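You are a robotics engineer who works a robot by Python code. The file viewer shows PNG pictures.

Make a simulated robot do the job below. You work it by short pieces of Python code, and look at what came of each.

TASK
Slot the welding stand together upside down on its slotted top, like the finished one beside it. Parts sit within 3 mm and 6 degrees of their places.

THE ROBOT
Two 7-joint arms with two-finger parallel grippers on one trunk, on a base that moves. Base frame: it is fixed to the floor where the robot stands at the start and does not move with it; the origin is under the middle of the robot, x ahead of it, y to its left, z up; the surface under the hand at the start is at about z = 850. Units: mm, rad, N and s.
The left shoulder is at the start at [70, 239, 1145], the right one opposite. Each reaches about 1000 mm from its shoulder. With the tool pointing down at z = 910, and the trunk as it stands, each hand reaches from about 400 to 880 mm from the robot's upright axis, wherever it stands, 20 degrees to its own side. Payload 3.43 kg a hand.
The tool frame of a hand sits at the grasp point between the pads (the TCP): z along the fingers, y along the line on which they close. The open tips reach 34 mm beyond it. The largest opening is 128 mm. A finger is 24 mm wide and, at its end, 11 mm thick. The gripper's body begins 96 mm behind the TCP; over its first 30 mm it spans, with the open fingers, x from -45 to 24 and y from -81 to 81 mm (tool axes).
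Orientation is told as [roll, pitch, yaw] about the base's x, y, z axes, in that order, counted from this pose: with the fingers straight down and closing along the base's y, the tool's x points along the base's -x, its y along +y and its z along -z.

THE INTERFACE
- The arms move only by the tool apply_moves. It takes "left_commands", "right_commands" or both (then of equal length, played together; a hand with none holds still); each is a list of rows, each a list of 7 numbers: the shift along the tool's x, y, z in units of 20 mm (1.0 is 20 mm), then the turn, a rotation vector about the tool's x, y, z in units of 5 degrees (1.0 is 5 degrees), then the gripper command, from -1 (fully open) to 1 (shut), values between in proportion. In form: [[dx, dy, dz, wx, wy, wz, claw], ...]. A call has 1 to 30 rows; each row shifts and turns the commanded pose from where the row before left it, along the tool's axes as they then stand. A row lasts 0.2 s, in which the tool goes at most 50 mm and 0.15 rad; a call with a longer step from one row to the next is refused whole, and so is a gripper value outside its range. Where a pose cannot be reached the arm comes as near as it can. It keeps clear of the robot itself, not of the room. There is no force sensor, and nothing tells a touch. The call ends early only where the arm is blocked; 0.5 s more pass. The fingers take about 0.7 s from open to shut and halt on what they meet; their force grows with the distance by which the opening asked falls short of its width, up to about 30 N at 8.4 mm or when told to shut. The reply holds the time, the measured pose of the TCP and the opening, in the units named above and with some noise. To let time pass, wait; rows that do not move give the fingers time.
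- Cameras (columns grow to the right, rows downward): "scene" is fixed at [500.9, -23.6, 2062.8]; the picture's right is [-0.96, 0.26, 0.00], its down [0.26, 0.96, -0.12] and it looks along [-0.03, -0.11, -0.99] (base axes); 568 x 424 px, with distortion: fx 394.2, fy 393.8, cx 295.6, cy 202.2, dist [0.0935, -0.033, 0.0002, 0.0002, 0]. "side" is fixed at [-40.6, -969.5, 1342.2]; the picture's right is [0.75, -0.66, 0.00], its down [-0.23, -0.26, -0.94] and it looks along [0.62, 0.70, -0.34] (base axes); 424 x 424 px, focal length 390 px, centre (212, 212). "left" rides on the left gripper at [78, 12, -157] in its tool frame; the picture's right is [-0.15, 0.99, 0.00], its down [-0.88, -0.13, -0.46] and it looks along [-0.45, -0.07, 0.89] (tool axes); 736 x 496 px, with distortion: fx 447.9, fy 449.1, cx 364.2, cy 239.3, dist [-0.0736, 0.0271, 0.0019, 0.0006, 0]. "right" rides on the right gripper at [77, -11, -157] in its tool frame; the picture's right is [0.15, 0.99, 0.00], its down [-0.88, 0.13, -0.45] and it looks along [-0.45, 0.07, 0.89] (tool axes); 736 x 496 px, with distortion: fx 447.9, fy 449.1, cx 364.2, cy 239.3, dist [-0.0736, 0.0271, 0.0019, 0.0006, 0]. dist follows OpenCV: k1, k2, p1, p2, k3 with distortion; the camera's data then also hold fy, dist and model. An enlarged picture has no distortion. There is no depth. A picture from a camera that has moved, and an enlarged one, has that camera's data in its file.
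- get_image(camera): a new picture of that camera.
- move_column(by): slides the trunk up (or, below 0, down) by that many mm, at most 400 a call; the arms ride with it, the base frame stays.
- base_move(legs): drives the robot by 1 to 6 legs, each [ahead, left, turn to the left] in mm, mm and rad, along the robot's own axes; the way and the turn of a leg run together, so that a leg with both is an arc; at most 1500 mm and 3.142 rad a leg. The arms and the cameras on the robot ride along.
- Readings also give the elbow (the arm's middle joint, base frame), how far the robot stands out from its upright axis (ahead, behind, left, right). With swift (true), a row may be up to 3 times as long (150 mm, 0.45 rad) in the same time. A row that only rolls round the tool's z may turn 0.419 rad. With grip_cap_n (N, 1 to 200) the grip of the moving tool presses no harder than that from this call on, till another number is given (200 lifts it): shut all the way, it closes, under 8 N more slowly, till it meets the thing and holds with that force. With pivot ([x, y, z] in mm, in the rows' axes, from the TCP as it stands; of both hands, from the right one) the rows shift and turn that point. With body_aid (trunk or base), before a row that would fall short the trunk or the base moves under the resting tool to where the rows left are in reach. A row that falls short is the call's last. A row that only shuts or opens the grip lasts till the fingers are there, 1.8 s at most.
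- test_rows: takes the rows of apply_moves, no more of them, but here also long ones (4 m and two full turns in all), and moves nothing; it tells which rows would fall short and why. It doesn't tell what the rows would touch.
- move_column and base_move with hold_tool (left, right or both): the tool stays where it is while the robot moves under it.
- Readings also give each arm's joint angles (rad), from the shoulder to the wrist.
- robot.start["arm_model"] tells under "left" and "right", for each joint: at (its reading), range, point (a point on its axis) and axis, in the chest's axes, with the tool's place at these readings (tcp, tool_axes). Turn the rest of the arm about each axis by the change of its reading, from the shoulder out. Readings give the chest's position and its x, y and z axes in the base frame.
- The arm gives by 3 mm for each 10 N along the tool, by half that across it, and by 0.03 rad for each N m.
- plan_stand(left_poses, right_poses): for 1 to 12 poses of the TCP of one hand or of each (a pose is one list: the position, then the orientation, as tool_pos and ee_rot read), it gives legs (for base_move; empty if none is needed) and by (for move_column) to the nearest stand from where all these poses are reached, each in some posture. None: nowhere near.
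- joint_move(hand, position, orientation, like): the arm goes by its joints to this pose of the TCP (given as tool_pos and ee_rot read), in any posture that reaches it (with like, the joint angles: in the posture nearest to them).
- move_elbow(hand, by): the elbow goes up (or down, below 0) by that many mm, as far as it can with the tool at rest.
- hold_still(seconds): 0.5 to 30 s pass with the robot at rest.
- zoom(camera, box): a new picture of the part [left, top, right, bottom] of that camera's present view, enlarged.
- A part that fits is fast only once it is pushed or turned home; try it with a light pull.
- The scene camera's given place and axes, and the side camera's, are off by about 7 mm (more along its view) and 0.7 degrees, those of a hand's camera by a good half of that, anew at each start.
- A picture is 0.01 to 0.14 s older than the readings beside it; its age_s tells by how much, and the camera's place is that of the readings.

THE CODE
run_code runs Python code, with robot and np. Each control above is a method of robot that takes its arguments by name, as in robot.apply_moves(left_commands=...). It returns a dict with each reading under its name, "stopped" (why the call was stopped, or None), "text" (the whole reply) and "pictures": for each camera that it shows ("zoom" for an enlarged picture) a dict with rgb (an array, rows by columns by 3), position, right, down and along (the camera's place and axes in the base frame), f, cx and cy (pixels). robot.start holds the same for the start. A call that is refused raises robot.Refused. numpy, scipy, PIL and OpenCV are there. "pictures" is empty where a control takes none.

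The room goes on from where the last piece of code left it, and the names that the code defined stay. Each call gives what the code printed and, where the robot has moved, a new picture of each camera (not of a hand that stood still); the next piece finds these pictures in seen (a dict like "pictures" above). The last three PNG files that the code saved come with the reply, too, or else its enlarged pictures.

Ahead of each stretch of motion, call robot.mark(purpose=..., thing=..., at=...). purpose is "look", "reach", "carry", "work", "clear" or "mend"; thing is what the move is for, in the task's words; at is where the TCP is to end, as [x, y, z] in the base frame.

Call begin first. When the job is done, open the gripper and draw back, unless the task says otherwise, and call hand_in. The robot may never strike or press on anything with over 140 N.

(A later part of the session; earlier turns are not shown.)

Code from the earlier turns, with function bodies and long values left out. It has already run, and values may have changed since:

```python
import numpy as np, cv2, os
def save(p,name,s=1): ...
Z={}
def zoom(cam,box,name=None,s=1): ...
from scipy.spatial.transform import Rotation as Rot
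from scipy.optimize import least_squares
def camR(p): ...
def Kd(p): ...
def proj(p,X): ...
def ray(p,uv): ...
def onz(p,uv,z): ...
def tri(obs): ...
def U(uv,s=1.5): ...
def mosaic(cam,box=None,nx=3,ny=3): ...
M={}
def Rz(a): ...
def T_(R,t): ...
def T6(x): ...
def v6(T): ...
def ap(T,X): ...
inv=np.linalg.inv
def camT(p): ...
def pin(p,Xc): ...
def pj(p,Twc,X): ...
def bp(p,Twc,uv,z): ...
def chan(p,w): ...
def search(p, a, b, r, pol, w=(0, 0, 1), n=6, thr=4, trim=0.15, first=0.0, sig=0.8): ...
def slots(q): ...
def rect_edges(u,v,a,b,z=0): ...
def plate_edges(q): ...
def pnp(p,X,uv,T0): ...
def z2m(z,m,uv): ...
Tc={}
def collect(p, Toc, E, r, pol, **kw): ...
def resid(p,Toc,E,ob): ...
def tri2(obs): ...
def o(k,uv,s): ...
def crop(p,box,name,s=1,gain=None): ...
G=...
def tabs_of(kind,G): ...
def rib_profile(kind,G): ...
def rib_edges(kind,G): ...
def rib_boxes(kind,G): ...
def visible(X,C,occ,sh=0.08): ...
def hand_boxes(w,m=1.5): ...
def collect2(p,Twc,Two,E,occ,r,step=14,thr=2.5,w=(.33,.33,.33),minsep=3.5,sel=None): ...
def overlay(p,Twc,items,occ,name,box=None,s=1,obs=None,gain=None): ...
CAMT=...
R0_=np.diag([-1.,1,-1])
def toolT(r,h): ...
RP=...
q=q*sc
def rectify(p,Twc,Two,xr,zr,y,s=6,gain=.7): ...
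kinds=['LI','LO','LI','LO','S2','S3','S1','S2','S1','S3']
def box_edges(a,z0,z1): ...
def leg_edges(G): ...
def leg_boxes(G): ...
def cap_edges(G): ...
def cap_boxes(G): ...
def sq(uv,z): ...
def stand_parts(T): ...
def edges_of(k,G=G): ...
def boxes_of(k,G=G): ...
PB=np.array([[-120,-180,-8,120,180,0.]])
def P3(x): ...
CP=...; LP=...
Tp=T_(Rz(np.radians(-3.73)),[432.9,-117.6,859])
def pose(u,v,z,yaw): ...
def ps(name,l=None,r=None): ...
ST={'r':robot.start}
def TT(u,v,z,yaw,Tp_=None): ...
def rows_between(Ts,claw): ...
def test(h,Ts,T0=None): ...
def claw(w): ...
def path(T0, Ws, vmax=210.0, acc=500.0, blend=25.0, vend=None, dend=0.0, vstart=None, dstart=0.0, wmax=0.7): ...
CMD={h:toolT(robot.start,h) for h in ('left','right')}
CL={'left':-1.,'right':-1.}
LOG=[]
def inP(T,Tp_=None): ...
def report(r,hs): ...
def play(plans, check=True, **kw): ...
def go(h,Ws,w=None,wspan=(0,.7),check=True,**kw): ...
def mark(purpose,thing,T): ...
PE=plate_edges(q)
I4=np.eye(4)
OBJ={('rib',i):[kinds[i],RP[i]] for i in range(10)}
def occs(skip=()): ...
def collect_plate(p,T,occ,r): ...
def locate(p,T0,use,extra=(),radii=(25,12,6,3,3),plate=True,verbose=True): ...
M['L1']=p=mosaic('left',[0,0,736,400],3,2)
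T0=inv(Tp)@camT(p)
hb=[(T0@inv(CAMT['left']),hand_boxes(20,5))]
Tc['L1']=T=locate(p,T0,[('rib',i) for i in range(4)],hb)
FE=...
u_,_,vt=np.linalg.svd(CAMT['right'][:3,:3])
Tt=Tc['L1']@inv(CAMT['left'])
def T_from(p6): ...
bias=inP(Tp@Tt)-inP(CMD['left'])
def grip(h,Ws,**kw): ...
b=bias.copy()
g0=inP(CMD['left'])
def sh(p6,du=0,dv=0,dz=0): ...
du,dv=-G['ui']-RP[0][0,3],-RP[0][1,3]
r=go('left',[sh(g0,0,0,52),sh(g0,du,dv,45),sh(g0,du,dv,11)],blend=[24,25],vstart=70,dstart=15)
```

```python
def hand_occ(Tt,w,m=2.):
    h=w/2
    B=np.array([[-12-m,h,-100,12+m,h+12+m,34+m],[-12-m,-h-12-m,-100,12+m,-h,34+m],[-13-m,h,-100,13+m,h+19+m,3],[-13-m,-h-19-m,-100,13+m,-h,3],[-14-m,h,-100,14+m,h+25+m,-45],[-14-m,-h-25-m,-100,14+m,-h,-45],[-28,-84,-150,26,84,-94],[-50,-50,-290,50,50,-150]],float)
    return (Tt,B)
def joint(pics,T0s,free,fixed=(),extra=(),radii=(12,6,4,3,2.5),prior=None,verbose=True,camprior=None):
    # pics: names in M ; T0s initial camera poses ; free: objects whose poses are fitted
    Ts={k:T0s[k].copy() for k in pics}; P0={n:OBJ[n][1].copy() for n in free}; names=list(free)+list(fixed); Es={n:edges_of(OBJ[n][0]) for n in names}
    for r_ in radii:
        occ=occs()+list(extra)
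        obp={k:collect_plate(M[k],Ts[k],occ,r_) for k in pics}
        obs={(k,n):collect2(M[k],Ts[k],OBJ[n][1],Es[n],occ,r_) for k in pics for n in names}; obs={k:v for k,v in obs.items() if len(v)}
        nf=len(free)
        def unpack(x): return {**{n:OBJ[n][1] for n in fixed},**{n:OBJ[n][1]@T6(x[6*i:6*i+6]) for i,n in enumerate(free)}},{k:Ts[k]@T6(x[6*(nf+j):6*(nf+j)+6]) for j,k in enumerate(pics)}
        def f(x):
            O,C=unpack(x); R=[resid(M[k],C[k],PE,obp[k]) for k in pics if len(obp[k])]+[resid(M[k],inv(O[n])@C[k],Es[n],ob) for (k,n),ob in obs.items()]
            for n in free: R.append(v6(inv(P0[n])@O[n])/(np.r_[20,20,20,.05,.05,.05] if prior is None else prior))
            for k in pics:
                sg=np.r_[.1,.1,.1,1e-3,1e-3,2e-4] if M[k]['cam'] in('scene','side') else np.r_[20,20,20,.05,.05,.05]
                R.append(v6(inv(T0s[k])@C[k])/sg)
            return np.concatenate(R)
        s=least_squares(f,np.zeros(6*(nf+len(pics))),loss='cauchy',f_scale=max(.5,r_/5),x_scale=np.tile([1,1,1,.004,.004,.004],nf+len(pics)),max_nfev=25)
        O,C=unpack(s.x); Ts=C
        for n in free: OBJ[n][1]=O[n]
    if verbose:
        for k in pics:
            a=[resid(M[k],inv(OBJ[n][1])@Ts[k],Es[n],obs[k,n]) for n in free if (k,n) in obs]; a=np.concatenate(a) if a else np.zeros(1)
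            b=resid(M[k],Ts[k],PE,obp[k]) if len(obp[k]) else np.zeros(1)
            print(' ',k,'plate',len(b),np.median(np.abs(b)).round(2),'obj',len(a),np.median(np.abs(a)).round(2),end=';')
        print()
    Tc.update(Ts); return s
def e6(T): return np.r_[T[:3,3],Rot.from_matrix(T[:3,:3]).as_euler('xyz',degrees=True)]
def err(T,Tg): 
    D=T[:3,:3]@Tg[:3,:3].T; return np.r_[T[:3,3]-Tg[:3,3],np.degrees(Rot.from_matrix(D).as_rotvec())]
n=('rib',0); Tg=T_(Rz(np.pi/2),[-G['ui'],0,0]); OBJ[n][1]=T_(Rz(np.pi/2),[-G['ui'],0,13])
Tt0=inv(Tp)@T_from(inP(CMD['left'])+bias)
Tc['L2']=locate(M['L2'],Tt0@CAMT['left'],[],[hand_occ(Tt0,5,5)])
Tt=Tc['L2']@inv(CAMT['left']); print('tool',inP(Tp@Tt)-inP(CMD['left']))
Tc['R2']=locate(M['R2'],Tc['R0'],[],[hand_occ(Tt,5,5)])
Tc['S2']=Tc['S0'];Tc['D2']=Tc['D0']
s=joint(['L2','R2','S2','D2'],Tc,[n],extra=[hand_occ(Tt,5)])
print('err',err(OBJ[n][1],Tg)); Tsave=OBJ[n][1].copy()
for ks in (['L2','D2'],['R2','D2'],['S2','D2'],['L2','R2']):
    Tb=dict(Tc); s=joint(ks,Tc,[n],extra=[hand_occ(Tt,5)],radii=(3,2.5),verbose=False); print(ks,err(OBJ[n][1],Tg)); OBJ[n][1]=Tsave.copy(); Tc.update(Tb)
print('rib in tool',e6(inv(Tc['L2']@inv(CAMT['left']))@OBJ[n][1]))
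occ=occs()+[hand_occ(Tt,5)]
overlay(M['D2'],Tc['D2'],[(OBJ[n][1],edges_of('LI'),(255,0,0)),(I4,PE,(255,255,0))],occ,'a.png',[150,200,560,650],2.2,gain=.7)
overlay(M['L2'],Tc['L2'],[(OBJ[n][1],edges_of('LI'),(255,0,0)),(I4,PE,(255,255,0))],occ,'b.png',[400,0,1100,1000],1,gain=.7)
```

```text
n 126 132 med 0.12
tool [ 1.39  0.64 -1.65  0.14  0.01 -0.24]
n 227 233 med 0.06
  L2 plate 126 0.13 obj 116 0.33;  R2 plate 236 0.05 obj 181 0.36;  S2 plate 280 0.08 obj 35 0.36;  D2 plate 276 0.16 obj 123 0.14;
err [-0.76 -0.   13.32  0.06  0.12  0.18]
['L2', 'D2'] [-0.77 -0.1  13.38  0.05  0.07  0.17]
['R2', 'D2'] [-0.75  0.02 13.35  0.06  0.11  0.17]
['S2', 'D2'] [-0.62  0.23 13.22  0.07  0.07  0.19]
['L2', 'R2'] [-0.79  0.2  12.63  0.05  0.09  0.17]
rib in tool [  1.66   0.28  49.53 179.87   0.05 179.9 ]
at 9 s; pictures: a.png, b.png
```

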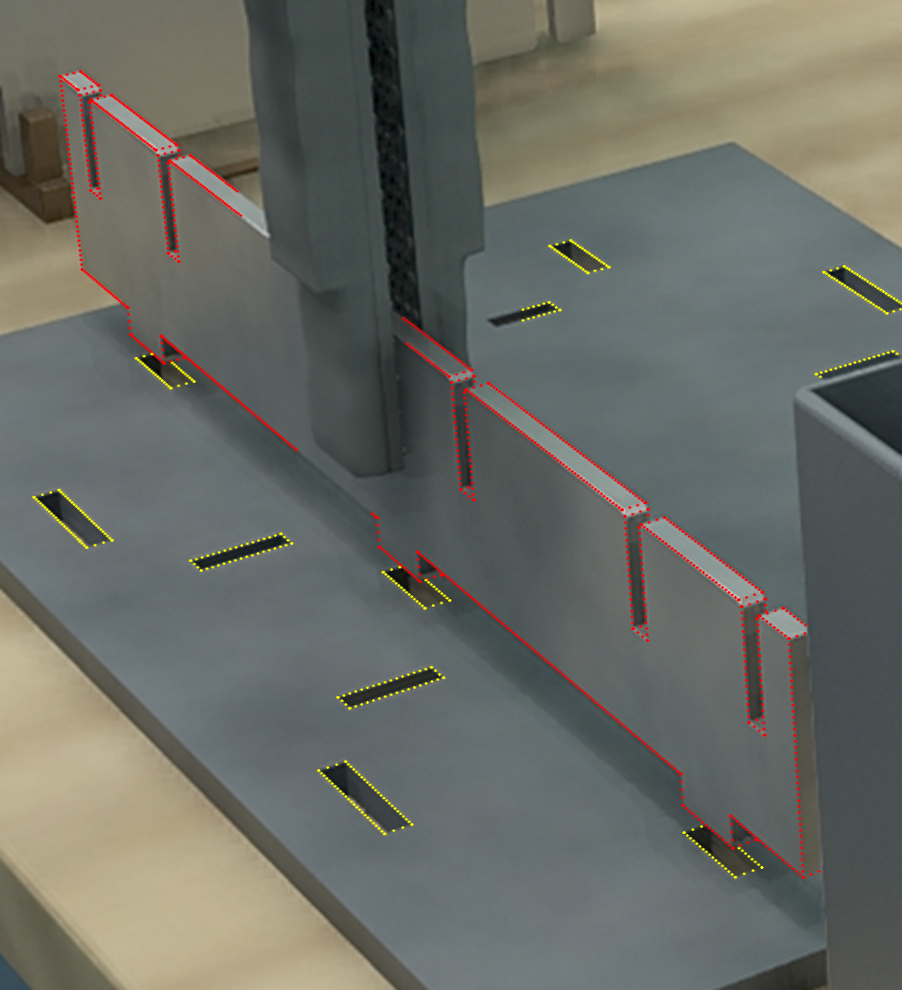

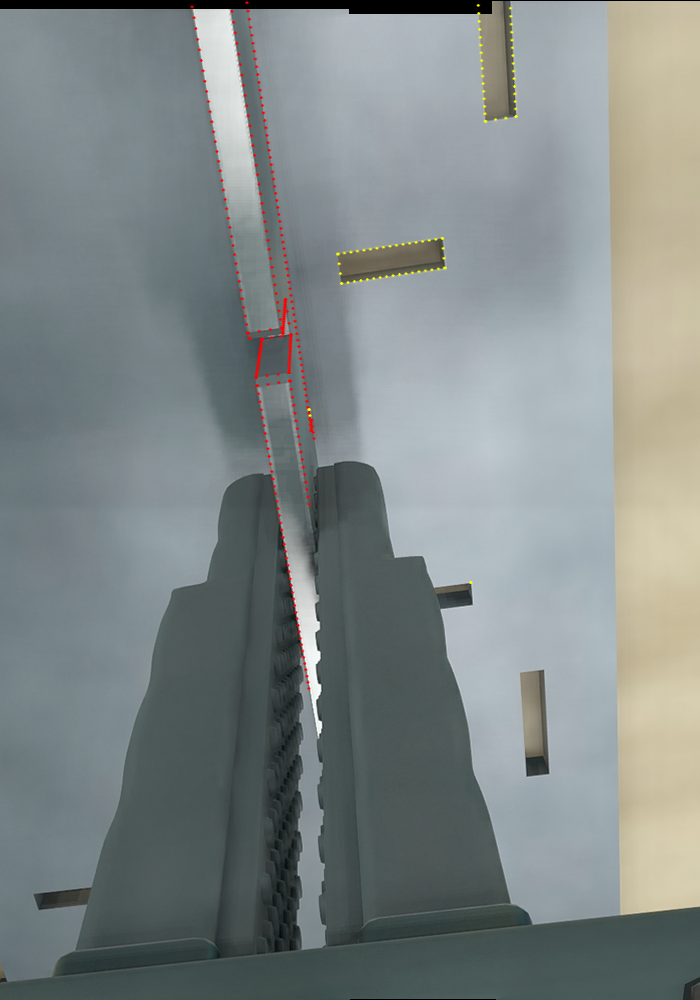

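```python
def up(T,dz): return T_(np.eye(3),[0,0,dz])@T
def corr(h,Tobj,Tgoal): return Tp@Tgoal@inv(Tobj)@inv(Tp)@CMD[h]
cnt=[2]
BOX={'L':('left',[130,0,736,400],3,2),'R':('right',[430,0,736,200],2,2),'S':('scene',[265,145,375,290],2,2),'D':('side',[60,190,200,310],2,2)}
HB={'left':bias.copy()}; LAST={'R':Tc['R2'],'S':Tc['S0'],'D':Tc['D0']}
def measure(h,n,Tguess,Tg,cams='LRD',w=5.,fixed=(),free=None,radii=(8,5,3,2.5),boxes={}):
    cnt[0]+=1; ks=[c+str(cnt[0]) for c in cams]; own=h[0].upper()
    for k in list(M):
        if int(k[1:])>0 and int(k[1:])<cnt[0]-2: del M[k]
    if Tguess is not None: OBJ[n][1]=Tguess.copy()
    Tt0=inv(Tp)@T_from(inP(CMD[h])+HB[h])
    for c,k in zip(cams,ks): M[k]=mosaic(*boxes.get(c,BOX[c])); M[k].pop('tiles')
    Tt=Tt0
    if own in cams:
        k=own+str(cnt[0]); Tc[k]=locate(M[k],Tt0@CAMT[h],list(fixed),[hand_occ(Tt0,w,5)],radii=(20,10,5,3),verbose=False); Tt=Tc[k]@inv(CAMT[h])
    for c,k in zip(cams,ks):
        if c==own: continue
        Tc[k]=locate(M[k],LAST[c],list(fixed),[hand_occ(Tt,w,5)],radii=(15,6,3),verbose=False) if c in 'LR' else LAST[c]
    joint(ks,Tc,[n] if free is None else free,fixed=fixed,extra=[hand_occ(Tt,w)],radii=radii)
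    if own in cams:
        Tt=Tc[own+str(cnt[0])]@inv(CAMT[h]); HB[h]=inP(Tp@Tt)-inP(CMD[h]); HB[h][5]=(HB[h][5]+180)%360-180; print('bias',HB[h],'in tool',e6(inv(Tt)@OBJ[n][1]))
    for c,k in zip(cams,ks):
        if c in 'LR' and c!=own: LAST[c]=Tc[k]
    ST['Tt']=Tt; ST['ks']=ks; ST['w']=w
    e=err(OBJ[n][1],Tg); print('err',e); return e
def show(c,ns,name,box=None,s=1,gain=.7):
    k=[k for k in ST['ks'] if k[0]==c][0]
    overlay(M[k],Tc[k],[(OBJ[n][1],edges_of(OBJ[n][0]),(255,0,0)) for n in ns],occs()+[hand_occ(ST['Tt'],ST['w'])],name,box,s,gain=gain)
r=go('left',[corr('left',OBJ[n][1],up(Tg,8.5))],vmax=40,acc=150)
e=measure('left',n,up(Tg,8.5),Tg)
```

```text
left t 9.5 cmd [-54.82   1.11  59.46  -0.12   0.06  90.13] meas-cmd [-0.46 -0.21  1.34  0.35 -0.12  0.23] w 4.9 stopped None
  L3 plate 125 0.13 obj 111 0.37;  R3 plate 223 0.05 obj 205 0.3;  D3 plate 251 0.15 obj 119 0.18;
bias [ 1.51  0.23 -1.56  0.34 -0.04 -0.05] in tool [  1.66   0.29  49.37 179.87   0.08 179.9 ]
err [-0.1  -0.34  8.54  0.05  0.1   0.17]
at 9 s; pictures: scene, left, side, 134_zoom.png, 135_zoom.png, 136_zoom.png
```

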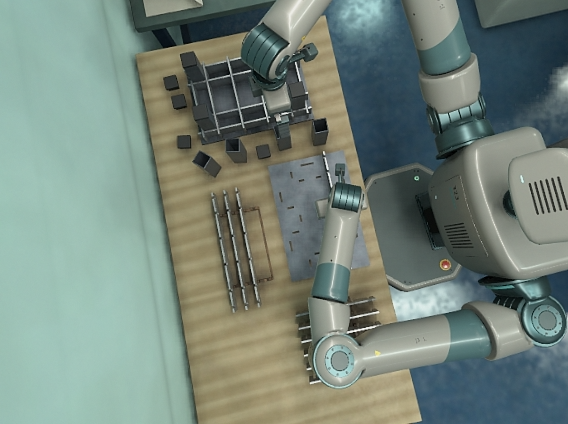

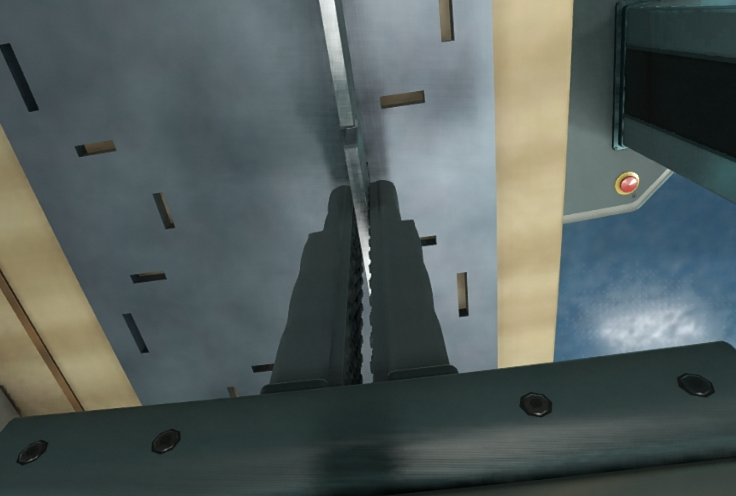

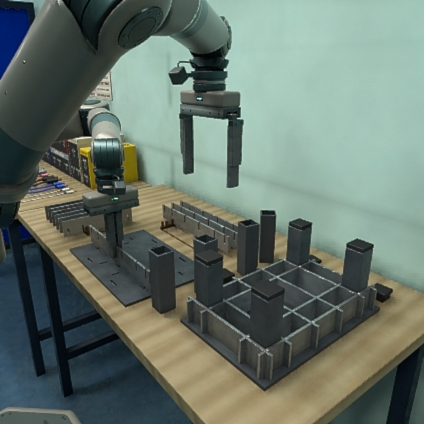

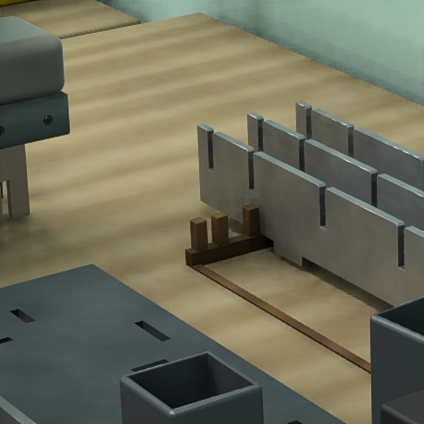

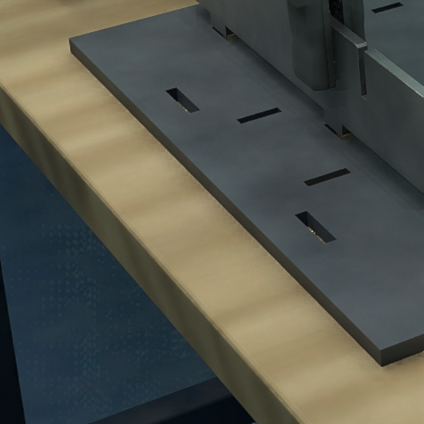

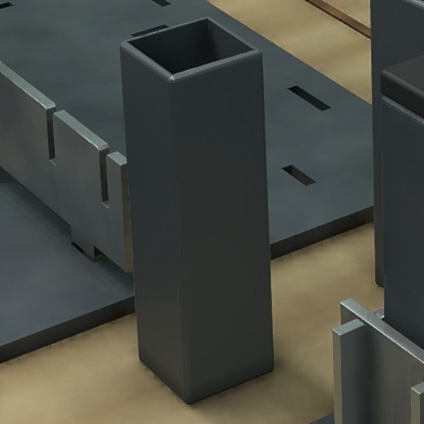

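```python
def fixcmd(h,e,dz=0,gr=(0,0,1),gp=1.):
    p6=inP(CMD[h]); T=T_from(p6); X=inv(Tp)@T
    X[:3,:3]=Rot.from_rotvec(-np.radians(e[3:]*np.array(gr))).as_matrix()@X[:3,:3]; X[:2,3]-=e[:2]*gp; X[2,3]+=dz
    return Tp@X
r=go('left',[fixcmd('left',e,-0.7,gr=(0,0,1.2))],vmax=40,acc=150)
e=measure('left',n,up(Tg,7.8),Tg)
show('D',[n],'a.png',[150,200,560,650],1.6)
```

```text
left t 10.1 cmd [-54.72   1.45  58.76  -0.12   0.06  89.92] meas-cmd [-1.24  0.61  1.04 -0.11 -0.   -0.07] w 4.9 stopped None
  L4 plate 132 0.11 obj 117 0.41;  R4 plate 221 0.07 obj 200 0.42;  D4 plate 253 0.16 obj 113 0.29;
bias [ 1.89  0.57 -1.48 -0.02 -0.04 -0.31] in tool [  1.9    0.39  49.08 179.99  -0.05 179.81]
err [ 0.57  0.11  8.2  -0.07 -0.15 -0.2 ]
at 10 s; pictures: scene, side, a.png
```

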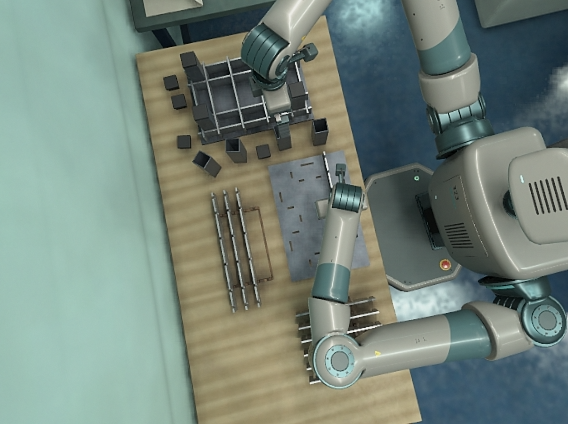

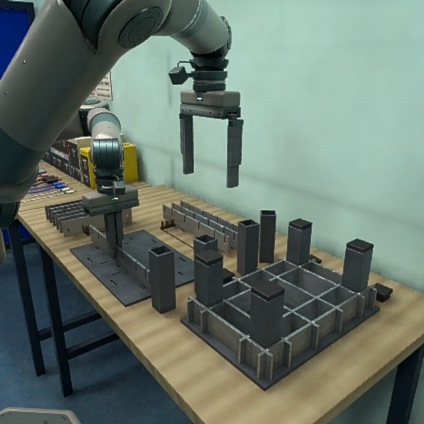

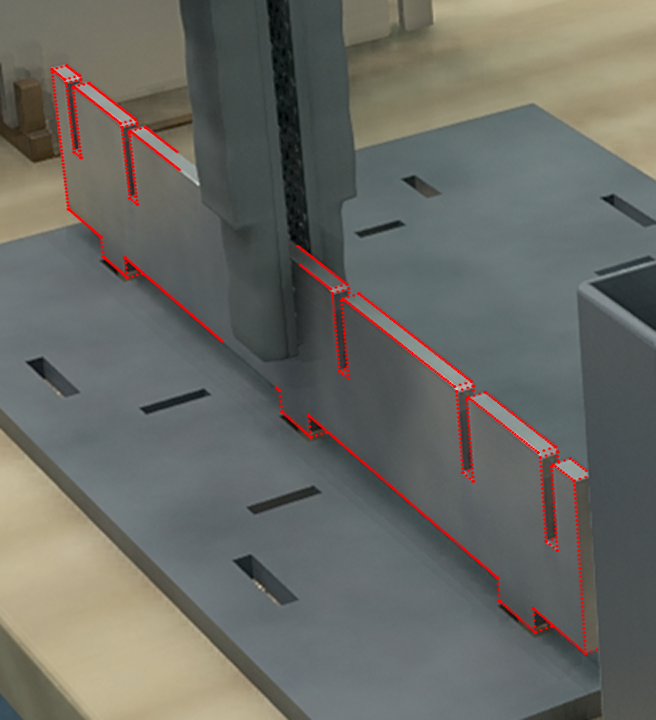

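```python
def wait(t=1.,hs=('left',)):
    r=robot.hold_still(seconds=t); report(r,hs); return r
for i in range(3):
    r=wait(0.7); print(r['left_joint angles'],r['chest position'])
    e=measure('left',n,None,Tg)
save(np.zeros((8,8,3),np.uint8),'a.png')
```

```text
left t 10.8 cmd [-54.72   1.45  58.76  -0.12   0.06  89.92] meas-cmd [-1.34  0.61  0.94 -0.11 -0.12 -0.07] w 4.9 stopped None
[1.714, -0.009, -1.66, 2.044, -1.492, 1.428, 0.403] [5.4, -2.8, 1144.6]
  L5 plate 132 0.12 obj 113 0.57;  R5 plate 226 0.05 obj 201 0.24;  D5 plate 253 0.16 obj 118 0.17;
bias [ 1.79  0.64 -1.57 -0.07 -0.04 -0.37] in tool [  1.71   0.29  49.39 179.9    0.04 179.89]
err [ 0.62  0.36  7.79  0.01 -0.3  -0.34]
left t 11.5 cmd [-54.72   1.45  58.76  -0.12   0.06  89.92] meas-cmd [-1.34  0.61  0.94 -0.11 -0.12 -0.07] w 4.9 stopped None
[1.714, -0.009, -1.66, 2.044, -1.492, 1.428, 0.403] [5.4, -2.8, 1144.6]
  L6 plate 132 0.12 obj 113 0.58;  R6 plate 226 0.05 obj 202 0.26;  D6 plate 253 0.16 obj 117 0.17;
bias [ 1.78  0.64 -1.59 -0.07 -0.03 -0.37] in tool [  1.7    0.29  49.4  179.9    0.04 179.89]
err [ 0.61  0.36  7.77  0.01 -0.29 -0.34]
left t 12.2 cmd [-54.72   1.45  58.76  -0.12   0.06  89.92] meas-cmd [-1.34  0.71  0.94 -0.11 -0.12 -0.07] w 4.9 stopped None
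[1.714, -0.009, -1.66, 2.044, -1.492, 1.428, 0.403] [5.4, -2.8, 1144.6]
  L7 plate 132 0.12 obj 119 0.49;  R7 plate 226 0.05 obj 202 0.25;  D7 plate 253 0.17 obj 117 0.17;
bias [ 1.79  0.65 -1.57 -0.06 -0.03 -0.36] in tool [  1.7    0.28  49.42 179.88   0.04 179.89]
err [ 0.62  0.37  7.77  0.01 -0.3  -0.33]
at 12 s; pictures: scene, side, a.png
```

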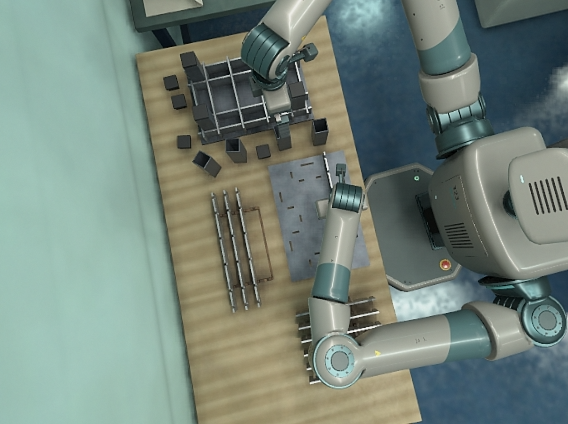

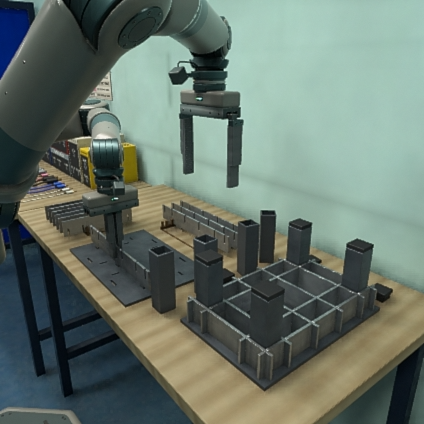

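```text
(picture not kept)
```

```python
for c,r_,pp in LOG:
    print(r_['time_s'],np.round(r_['left_joint angles'],3).tolist(),r_['left_elbow'],r_['chest position'],r_['chest axes'][2], r_['left_ee_rot'])
Z['t']=zoom('side',[132,270,162,300]); save(Z['t'],'a.png',2)
```

```text
4.2 [1.714, 0.073, -1.635, 1.384, -1.428, 1.545, -0.332] [496.3, 236.8, 1203.4] [6.1, -1.1, 1143.5] [0.0038, -0.0017, 1.0] [-0.002, -0.002, 1.503]
5.8 [1.651, 0.08, -1.67, 1.4, -1.477, 1.492, -0.319] [498.3, 242.9, 1172.8] [6.1, -0.9, 1143.6] [0.0038, -0.0014, 1.0] [0.004, 0.0, 1.51]
8.6 [1.719, -0.009, -1.651, 2.042, -1.475, 1.431, 0.407] [494.4, 202.0, 1206.0] [5.2, -2.9, 1144.7] [0.0036, -0.002, 1.0] [0.004, -0.001, 1.512]
9.5 [1.712, -0.01, -1.658, 2.04, -1.484, 1.428, 0.407] [493.0, 202.6, 1200.9] [5.4, -2.9, 1144.6] [0.0038, -0.002, 1.0] [0.004, -0.001, 1.512]
10.1 [1.712, -0.009, -1.66, 2.044, -1.492, 1.428, 0.403] [493.0, 202.6, 1200.9] [5.4, -2.9, 1144.6] [0.0038, -0.002, 1.0] [-0.004, 0.001, 1.503]
at 12 s; pictures: a.png
```

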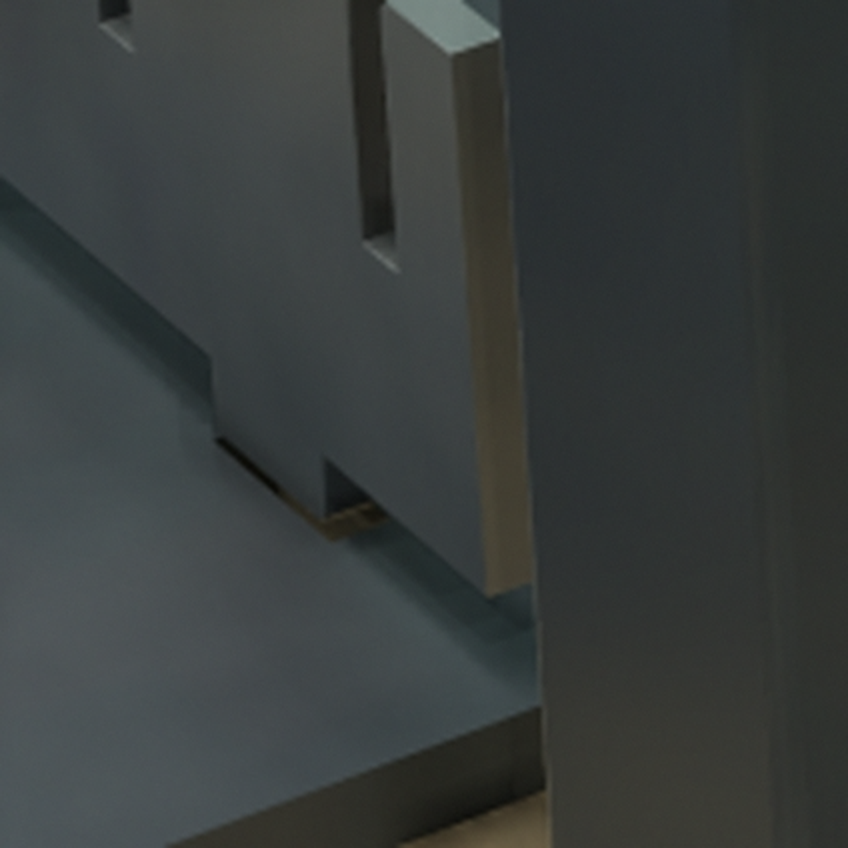

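```python
def goal(Tg,dz,lean=(0,0,0),piv=-7.):
    # part pose above its place, leaning about its lowest edge
    return up(Tg,dz+piv)@inv(T_(Tg[:3,:3],[0,0,0]))@T_(Rot.from_rotvec(np.radians(lean)).as_matrix(),[0,0,0])@T_(Tg[:3,:3],[0,0,-piv])
def step(h,T,extra=1,w=None): return play({h:([T]*(1+extra),CL[h] if w is None else claw(w))})
Tn=goal(Tg,7.8,(0,0.2,0)); print(err(Tn,Tg))
r=step('left',corr('left',OBJ[n][1],Tn))
e=measure('left',n,Tn,Tg); save(np.zeros((8,8,3),np.uint8),'a.png')
```

```text
[0.02 0.   7.8  0.   0.2  0.  ]
left t 13.1 cmd [-54.87   1.08  58.8    0.38   0.07  90.25] meas-cmd [-1.15  0.48  1.2   0.08  0.1   0.05] w 4.9 stopped None
  L8 plate 125 0.14 obj 120 0.39;  R8 plate 224 0.05 obj 206 0.32;  D8 plate 249 0.17 obj 117 0.18;
bias [ 1.93  0.32 -1.31  0.19  0.17 -0.21] in tool [  1.59   0.27  49.55 179.87   0.07 179.89]
err [-0.02 -0.4   7.95 -0.17  0.44  0.16]
at 13 s; pictures: scene, side, a.png
```

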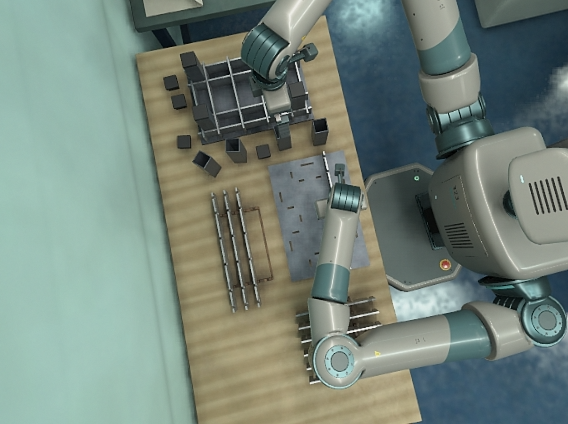

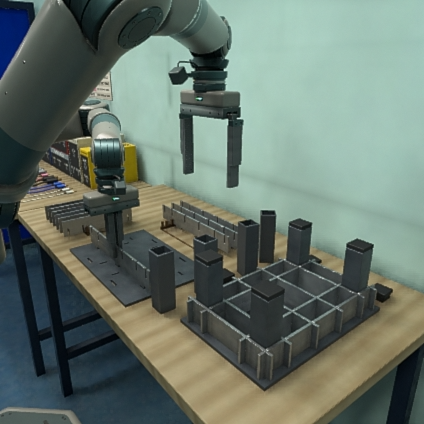

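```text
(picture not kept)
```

```python
p6=inP(CMD['left'])+[0.05,0.2,-3,-0.1,-0.05,-0.06]
r=go('left',[T_from(p6)],vmax=15,acc=100)
e=measure('left',n,up(Tg,5.5),Tg); show('D',[n],'a.png',[150,200,560,650],1.6)
```

```text
left t 13.8 cmd [-54.82   1.28  55.8    0.28   0.02  90.19] meas-cmd [-0.45  1.13  1.1   0.18  0.15 -0.  ] w 4.9 stopped None
  L9 plate 123 0.13 obj 121 0.32;  R9 plate 223 0.05 obj 198 0.32;  D9 plate 226 0.17 obj 113 0.18;
bias [ 2.3   0.54 -1.    0.32  0.28 -0.2 ] in tool [  1.71   0.29  49.24 179.86   0.06 179.89]
err [ 0.35 -0.15  5.58 -0.24  0.47  0.1 ]
at 14 s; pictures: scene, side, a.png
```

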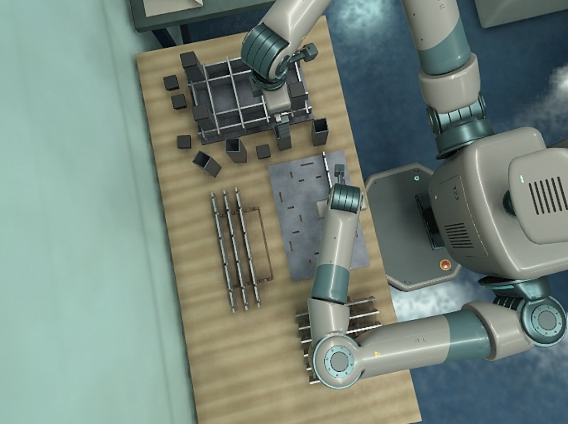

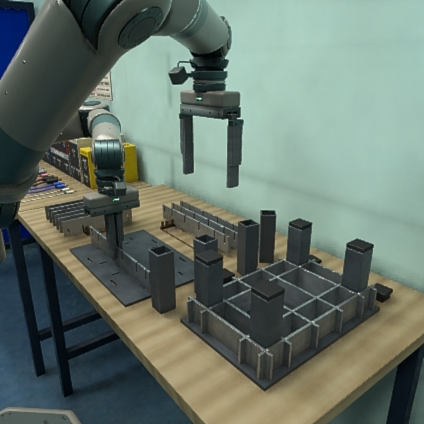

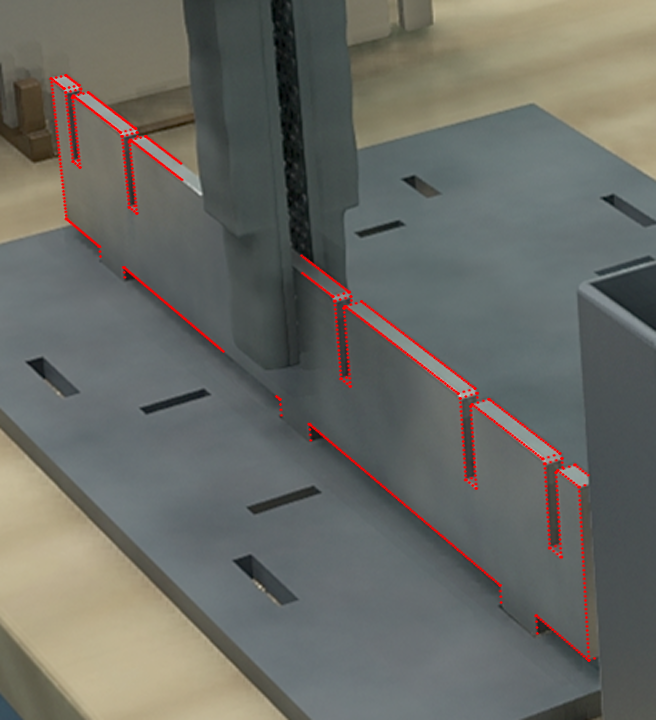

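```python
p6=inP(CMD['left'])
r=go('left',[T_from(p6+[-0.5,0,-1,-0.15,0,0]),T_from(p6+[-0.7,0,-7,-0.35,-0.1,-0.02])],vmax=20,acc=100,blend=1)
e=measure('left',n,up(Tg,0.5),Tg); show('D',[n],'a.png',[150,200,560,650],1.6)
```

```text
left t 14.7 cmd [-55.52   1.28  48.8   -0.07  -0.08  90.17] meas-cmd [-1.95 -0.41  4.3   0.01 -0.03  0.13] w 4.9 stopped None
  L10 plate 121 0.15 obj 125 0.73;  R10 plate 221 0.06 obj 193 0.39;  D10 plate 214 0.16 obj 108 0.2;
bias [ 1.79  0.19  0.67  0.    0.09 -0.21] in tool [  1.69   0.34  49.44 179.98   0.02 179.89]
err [-0.33 -0.23  0.03  0.01 -0.09  0.07]
at 15 s; pictures: scene, left, side, a.png
```

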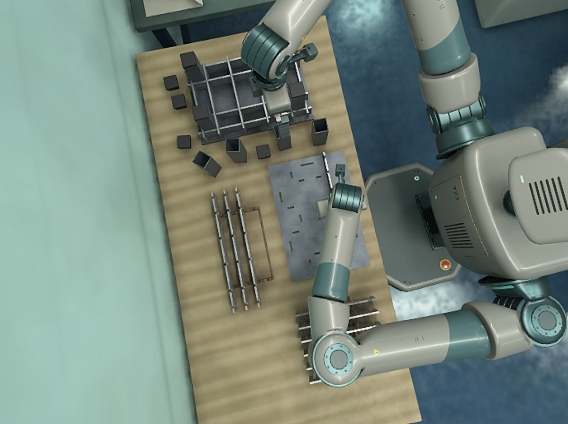

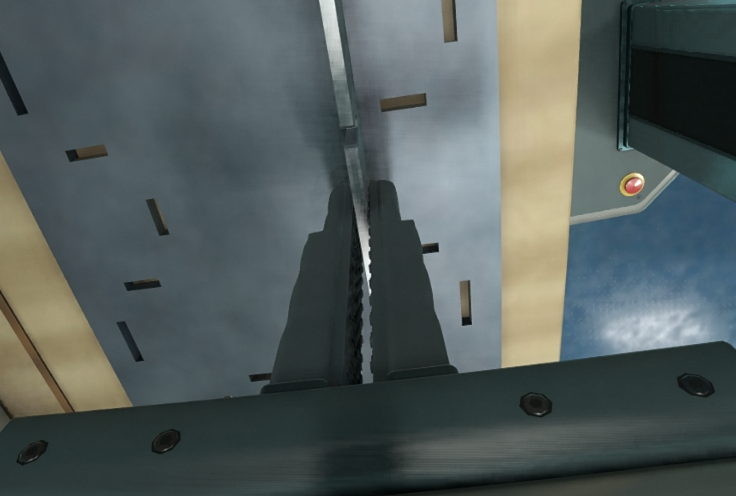

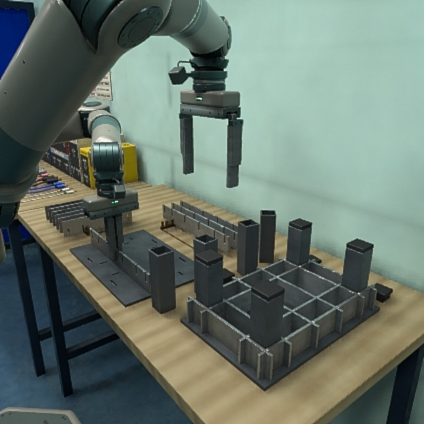

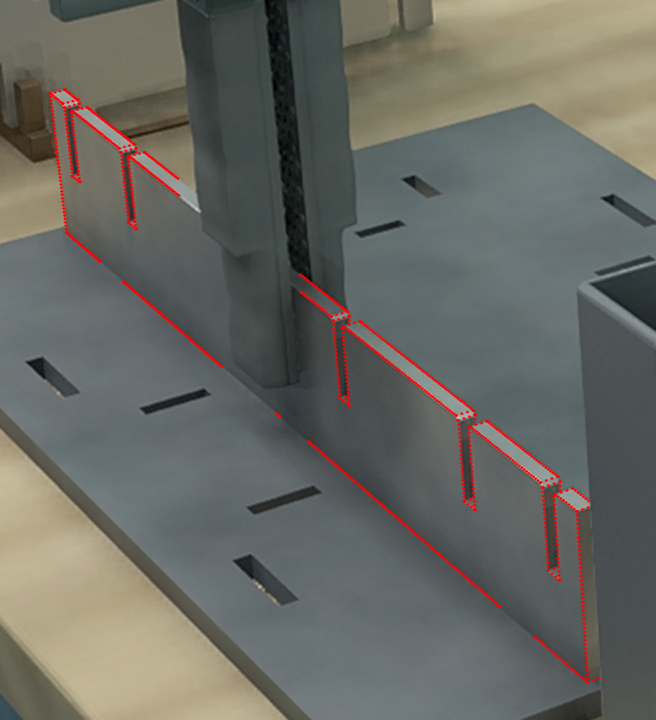

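```python
# put the held rib's plane at tool y=0
X=T_(Rot.from_euler('xyz',[179.88,0.05,179.89],degrees=True).as_matrix(),[1.66,0.29,49.4]); Y=T_(R0_,[1.66,0,49.4]); D=Y@inv(X)
Tt_old=inv(Tp)@T_from(inP(CMD['left'])+[1.7,0.45,-1.5,0.12,0.03,-0.24]); CAMT['left']=D@CAMT['left']
BM=inP(Tp@Tt_old@inv(D))-inP(CMD['left']); print('mean bias',BM); HB['left']=BM.copy()
def release(h,w,rise,thing,**kw):
    p6=inP(CMD[h]); W=sh(p6,0,0,rise); mark('clear',thing,W)
    Ts,pk=path(CMD[h],[W],**kw)
    return play({h:([CMD[h].copy()]+Ts,claw(w))})
def cmd_for(p6,b): return T_from(np.array(p6,float)-b)
r=release('left',20,50,'first long rib',vmax=150,acc=400)
e=measure('left',n,Tg,Tg,w=20.)
if abs(e[4])<1.5 and abs(e[2])<1:
    c=OBJ['rib',1][1][:3,3]; Wg=cmd_for([c[0],c[1],51.5,0,0,90],BM); mark('reach','second long rib',Wg)
    g0=inP(Wg); r=grip('left',[sh(inP(CMD['left']),30,6,12),sh(g0,0,0,68),Wg],blend=[25,18],vend=90,dend=25)
save(np.zeros((8,8,3),np.uint8),'a.png')
```

```text
mean bias [ 1.3   0.41 -1.5  -0.   -0.02 -0.13]
left t 16.4 cmd [-55.52   1.28  98.8   -0.07  -0.08  90.17] meas-cmd [-2.36  1.16 -0.3   0.01 -0.03  0.13] w 19.9 stopped None
  L11 plate 148 0.1 obj 116 0.58;  R11 plate 274 0.06 obj 204 0.68;  D11 plate 223 0.17 obj 96 0.15;
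bias [ 0.72  0.31 -2.37 -0.13  0.01 -0.11] in tool [   1.87   -0.71   96.54  179.92   -0.06 -179.99]
err [-0.07 -0.16 -0.11  0.01 -0.27  0.05]
left t 19.4 cmd [220.77  49.62  53.     0.     0.02  90.13] meas-cmd [-1.51  2.66  0.9   0.06 -0.13  0.06] w 4.6 stopped None
at 19 s; pictures: scene, left, side, a.png
```

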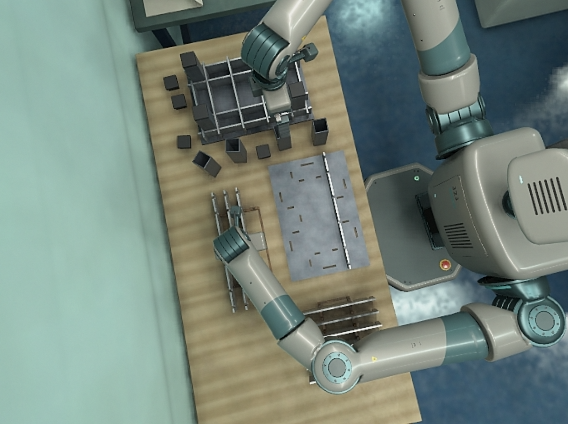

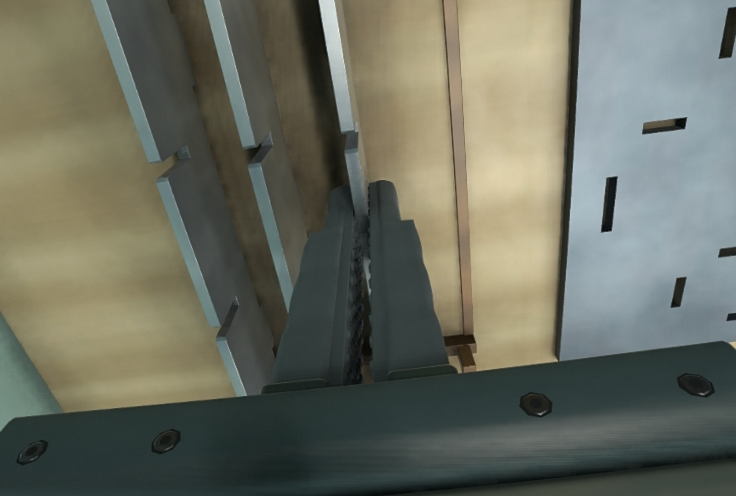

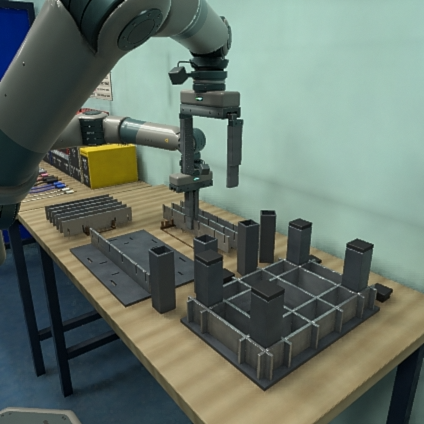

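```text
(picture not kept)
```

```python
blank=lambda: save(np.zeros((8,8,3),np.uint8),'a.png')
n=('rib',1); T_r=OBJ[n][1].copy()
e=measure('left',n,None,T_r,cams='LD',fixed=[('rib',2),('rib',3)],boxes={'L':('left',[0,0,736,400],3,2),'D':('side',[140,190,250,280],2,2)})
def inhand(n):
    X=inv(ST['Tt'])@OBJ[n][1]; return X
IH=inhand(n)
def cmd_obj(Tobj,IH,b): return T_from(inP(Tp@Tobj@inv(IH))-b)
def clean(IH):
    a=e6(IH); return T_(Rot.from_euler('xyz',[180,a[4],180],degrees=True).as_matrix(),[a[0],0,a[2]])
Tg=T_(Rz(np.pi/2),[-G['uo'],0,0]); Wh=cmd_obj(up(Tg,9),clean(IH),BM); print(inP(Wh))
g0=inP(CMD['left']); h0=inP(Wh)
mark('carry','second long rib',sh(h0,0,0,-9))
Ws=[sh(g0,0,0,76),sh(h0,0,0,76),Wh]
Ts,_=path(CMD['left'],Ws,blend=[35,22],vstart=70,dstart=15,vend=45,dend=8); print(np.array([inP(T)[:3] for T in Ts]).round(0).tolist())
r=go('left',Ws,blend=[35,22],vstart=70,dstart=15,vend=45,dend=8)
e=measure('left',n,up(Tg,9),Tg); blank()
```

```text
L12 plate 97 0.13 obj 119 0.34;  D12 plate 83 0.1 obj 136 0.22;
bias [ 1.43  0.35 -2.19 -0.02 -0.16 -0.09] in tool [  -0.11   -0.09   48.99  180.     -0.13 -179.98]
err [ 0.24  0.17 -0.09  0.02  0.13  0.01]
[-101.29   -0.63   59.49    0.     -0.11   90.13]
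[[221.0, 50.0, 62.0], [221.0, 50.0, 79.0], [217.0, 49.0, 114.0], [181.0, 43.0, 130.0], [140.0, 37.0, 131.0], [98.0, 30.0, 131.0], [57.0, 24.0, 132.0], [15.0, 18.0, 133.0], [-26.0, 11.0, 134.0], [-68.0, 5.0, 135.0], [-101.0, -1.0, 119.0], [-101.0, -1.0, 83.0], [-101.0, -1.0, 66.0], [-101.0, -1.0, 59.0]]
left t 22.7 cmd [-101.29   -0.63   59.49    0.     -0.11   90.13] meas-cmd [-0.07  2.94  0.81  0.06 -0.12  0.17] w 5.0 stopped None
  L13 plate 52 0.1 obj 109 0.47;  R13 plate 289 0.05 obj 1 0.0;  D13 plate 165 0.17 obj 113 0.12;
bias [ 1.96  1.71 -2.52 -0.1  -0.1  -0.07] in tool [  0.27  -0.01  48.84 179.93  -0.15 179.99]
err [ 0.74  0.99  8.13  0.06 -0.17  0.08]
at 23 s; pictures: scene, left, side, a.png
```

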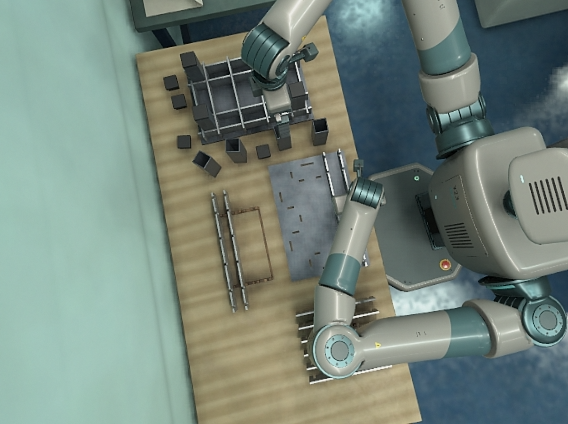

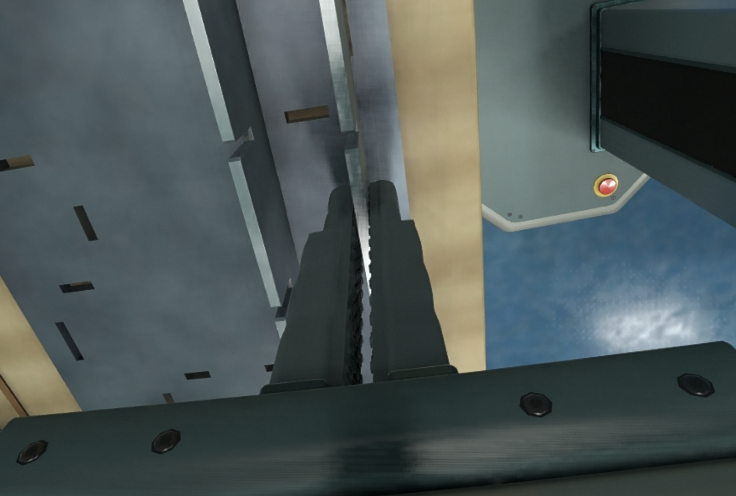

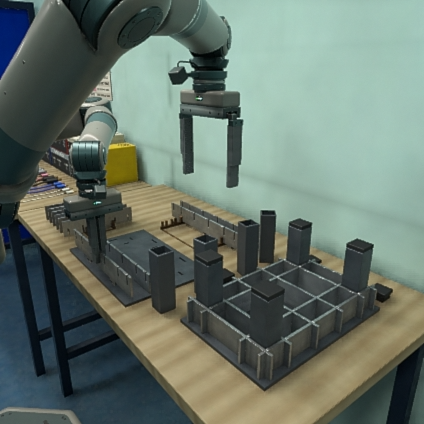

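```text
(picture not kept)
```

```python
OBJ['rib',0][1]=T_(Rz(np.pi/2),[-G['ui']-0.1,-0.15,0])
BOX['L']=('left',[0,0,640,400],3,2)
e=measure('left',n,None,Tg,cams='LDS',fixed=[('rib',0)])
r=step('left',fixcmd('left',e,-0.3,gr=(0,0,0)),extra=0)
e=measure('left',n,up(Tg,7.8),Tg,cams='LDS',fixed=[('rib',0)]); blank()
```

```text
L14 plate 125 0.13 obj 112 0.44;  D14 plate 163 0.17 obj 114 0.15;  S14 plate 271 0.08 obj 39 0.31;
bias [ 2.01  1.65 -2.03  0.03 -0.12 -0.06] in tool [  0.12  -0.06  49.38 179.92  -0.16 179.99]
err [ 0.74  1.1   8.09  0.07 -0.05  0.08]
left t 23.2 cmd [-102.04   -1.73   59.19    0.     -0.11   90.13] meas-cmd [ 0.2   2.1  -0.29  0.06 -0.12  0.17] w 5.0 stopped None
  L15 plate 125 0.15 obj 113 0.44;  D15 plate 164 0.16 obj 116 0.15;  S15 plate 270 0.08 obj 41 0.3;
bias [ 2.77  1.33 -1.77  0.06 -0.12 -0.08] in tool [  0.08  -0.08  49.52 179.92  -0.16 179.99]
err [ 0.75 -0.28  7.91  0.08 -0.02  0.06]
at 23 s; pictures: scene, side, a.png
```

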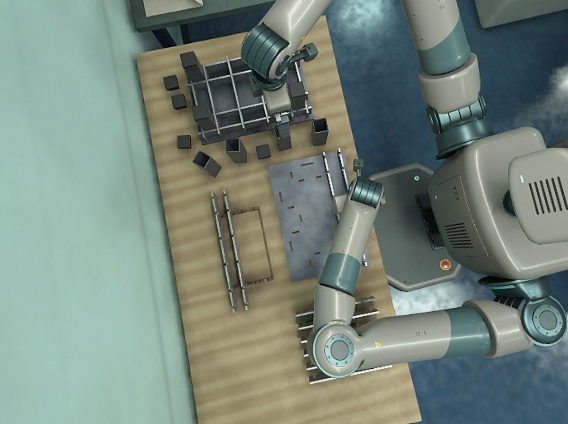

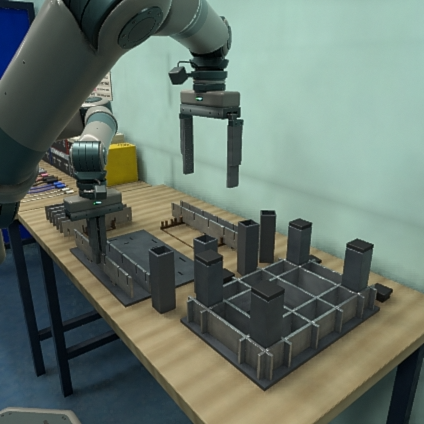

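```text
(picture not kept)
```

```python
p6=inP(CMD['left'])
r=play({'left':([T_from(p6+[-0.65,0.15,-0.3,0,0,0]),T_from(p6+[-0.65,0.15,-1.5,0,0,0]),T_from(p6+[-0.65,0.15,-3.0,0,0,0])],1.)})
e=measure('left',n,up(Tg,6),Tg,cams='LD',fixed=[('rib',0)]); blank()
for c,r_,pp in LOG[-3:]: print(r_['time_s'],np.round(r_['left_joint angles'],3).tolist())
```

```text
left t 24.1 cmd [-102.69   -1.58   56.19    0.     -0.11   90.13] meas-cmd [ 0.59  1.34  1.91  0.06 -0.12  0.17] w 5.0 stopped None
  L16 plate 125 0.12 obj 103 0.35;  D16 plate 150 0.18 obj 113 0.18;
bias [ 2.93  1.07 -0.89  0.07 -0.1  -0.07] in tool [   0.17   -0.08   49.5   179.94   -0.22 -179.98]
err [ 0.25 -0.5   5.8  -0.01  0.01  0.05]
22.7 [1.735, -0.056, -1.662, 2.14, -1.489, 1.401, 0.55]
23.2 [1.735, -0.059, -1.662, 2.136, -1.487, 1.403, 0.548]
24.1 [1.73, -0.061, -1.665, 2.136, -1.492, 1.401, 0.552]
at 24 s; pictures: scene, side, a.png
```

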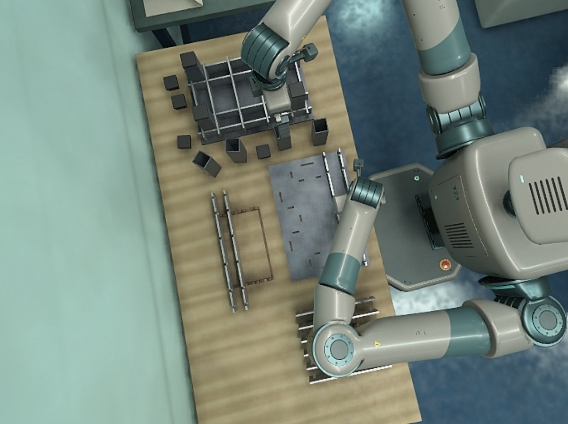

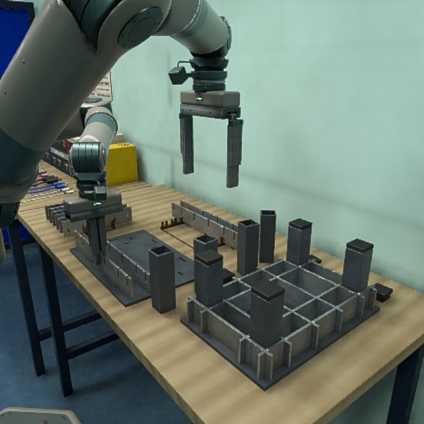

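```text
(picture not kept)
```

```python
p6=inP(CMD['left'])
r=go('left',[T_from(p6+[0,0.4,-1,0,0,0]),T_from(p6+[0.2,0.4,-6.5,0,0,0])],vmax=20,acc=100,blend=1)
e=measure('left',n,up(Tg,0.5),Tg,cams='LD',fixed=[('rib',0)]); blank()
```

```text
left t 25.0 cmd [-102.49   -1.18   49.69    0.     -0.11   90.13] meas-cmd [-1.08  1.94  2.91 -0.17 -0.    0.06] w 5.0 stopped None
  L17 plate 107 0.14 obj 90 0.53;  D17 plate 146 0.17 obj 87 0.16;
bias [ 1.93  1.   -0.13 -0.1  -0.08 -0.13] in tool [   0.12   -0.09   49.64  179.94   -0.19 -179.99]
err [-0.38 -0.12 -0.08  0.01 -0.16 -0.01]
at 25 s; pictures: scene, left, side, a.png
```

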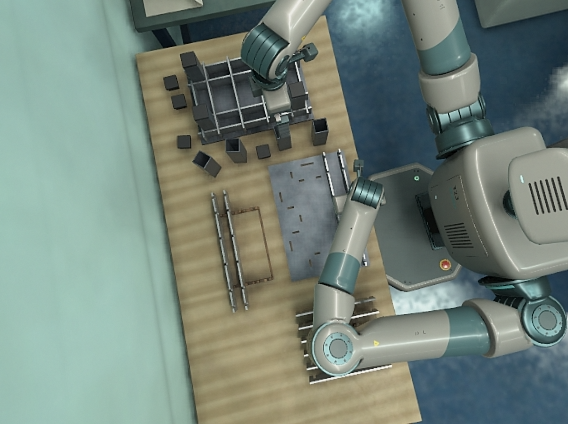

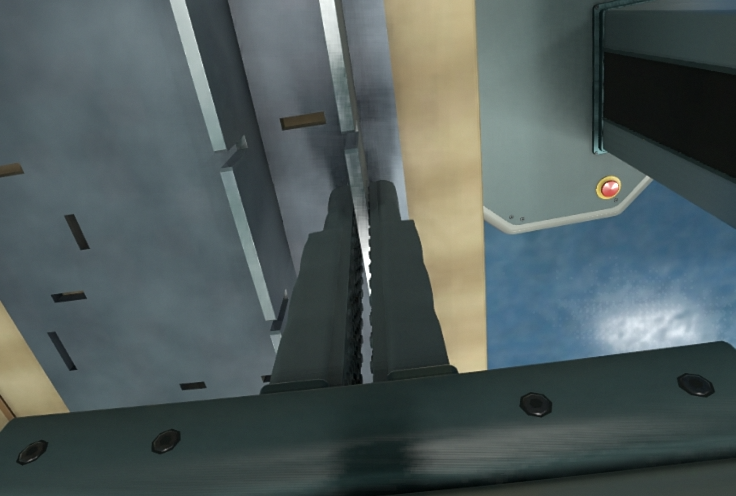

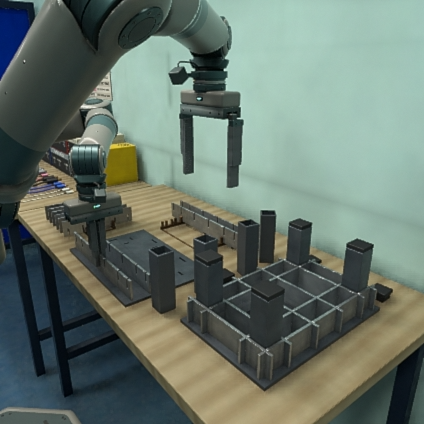

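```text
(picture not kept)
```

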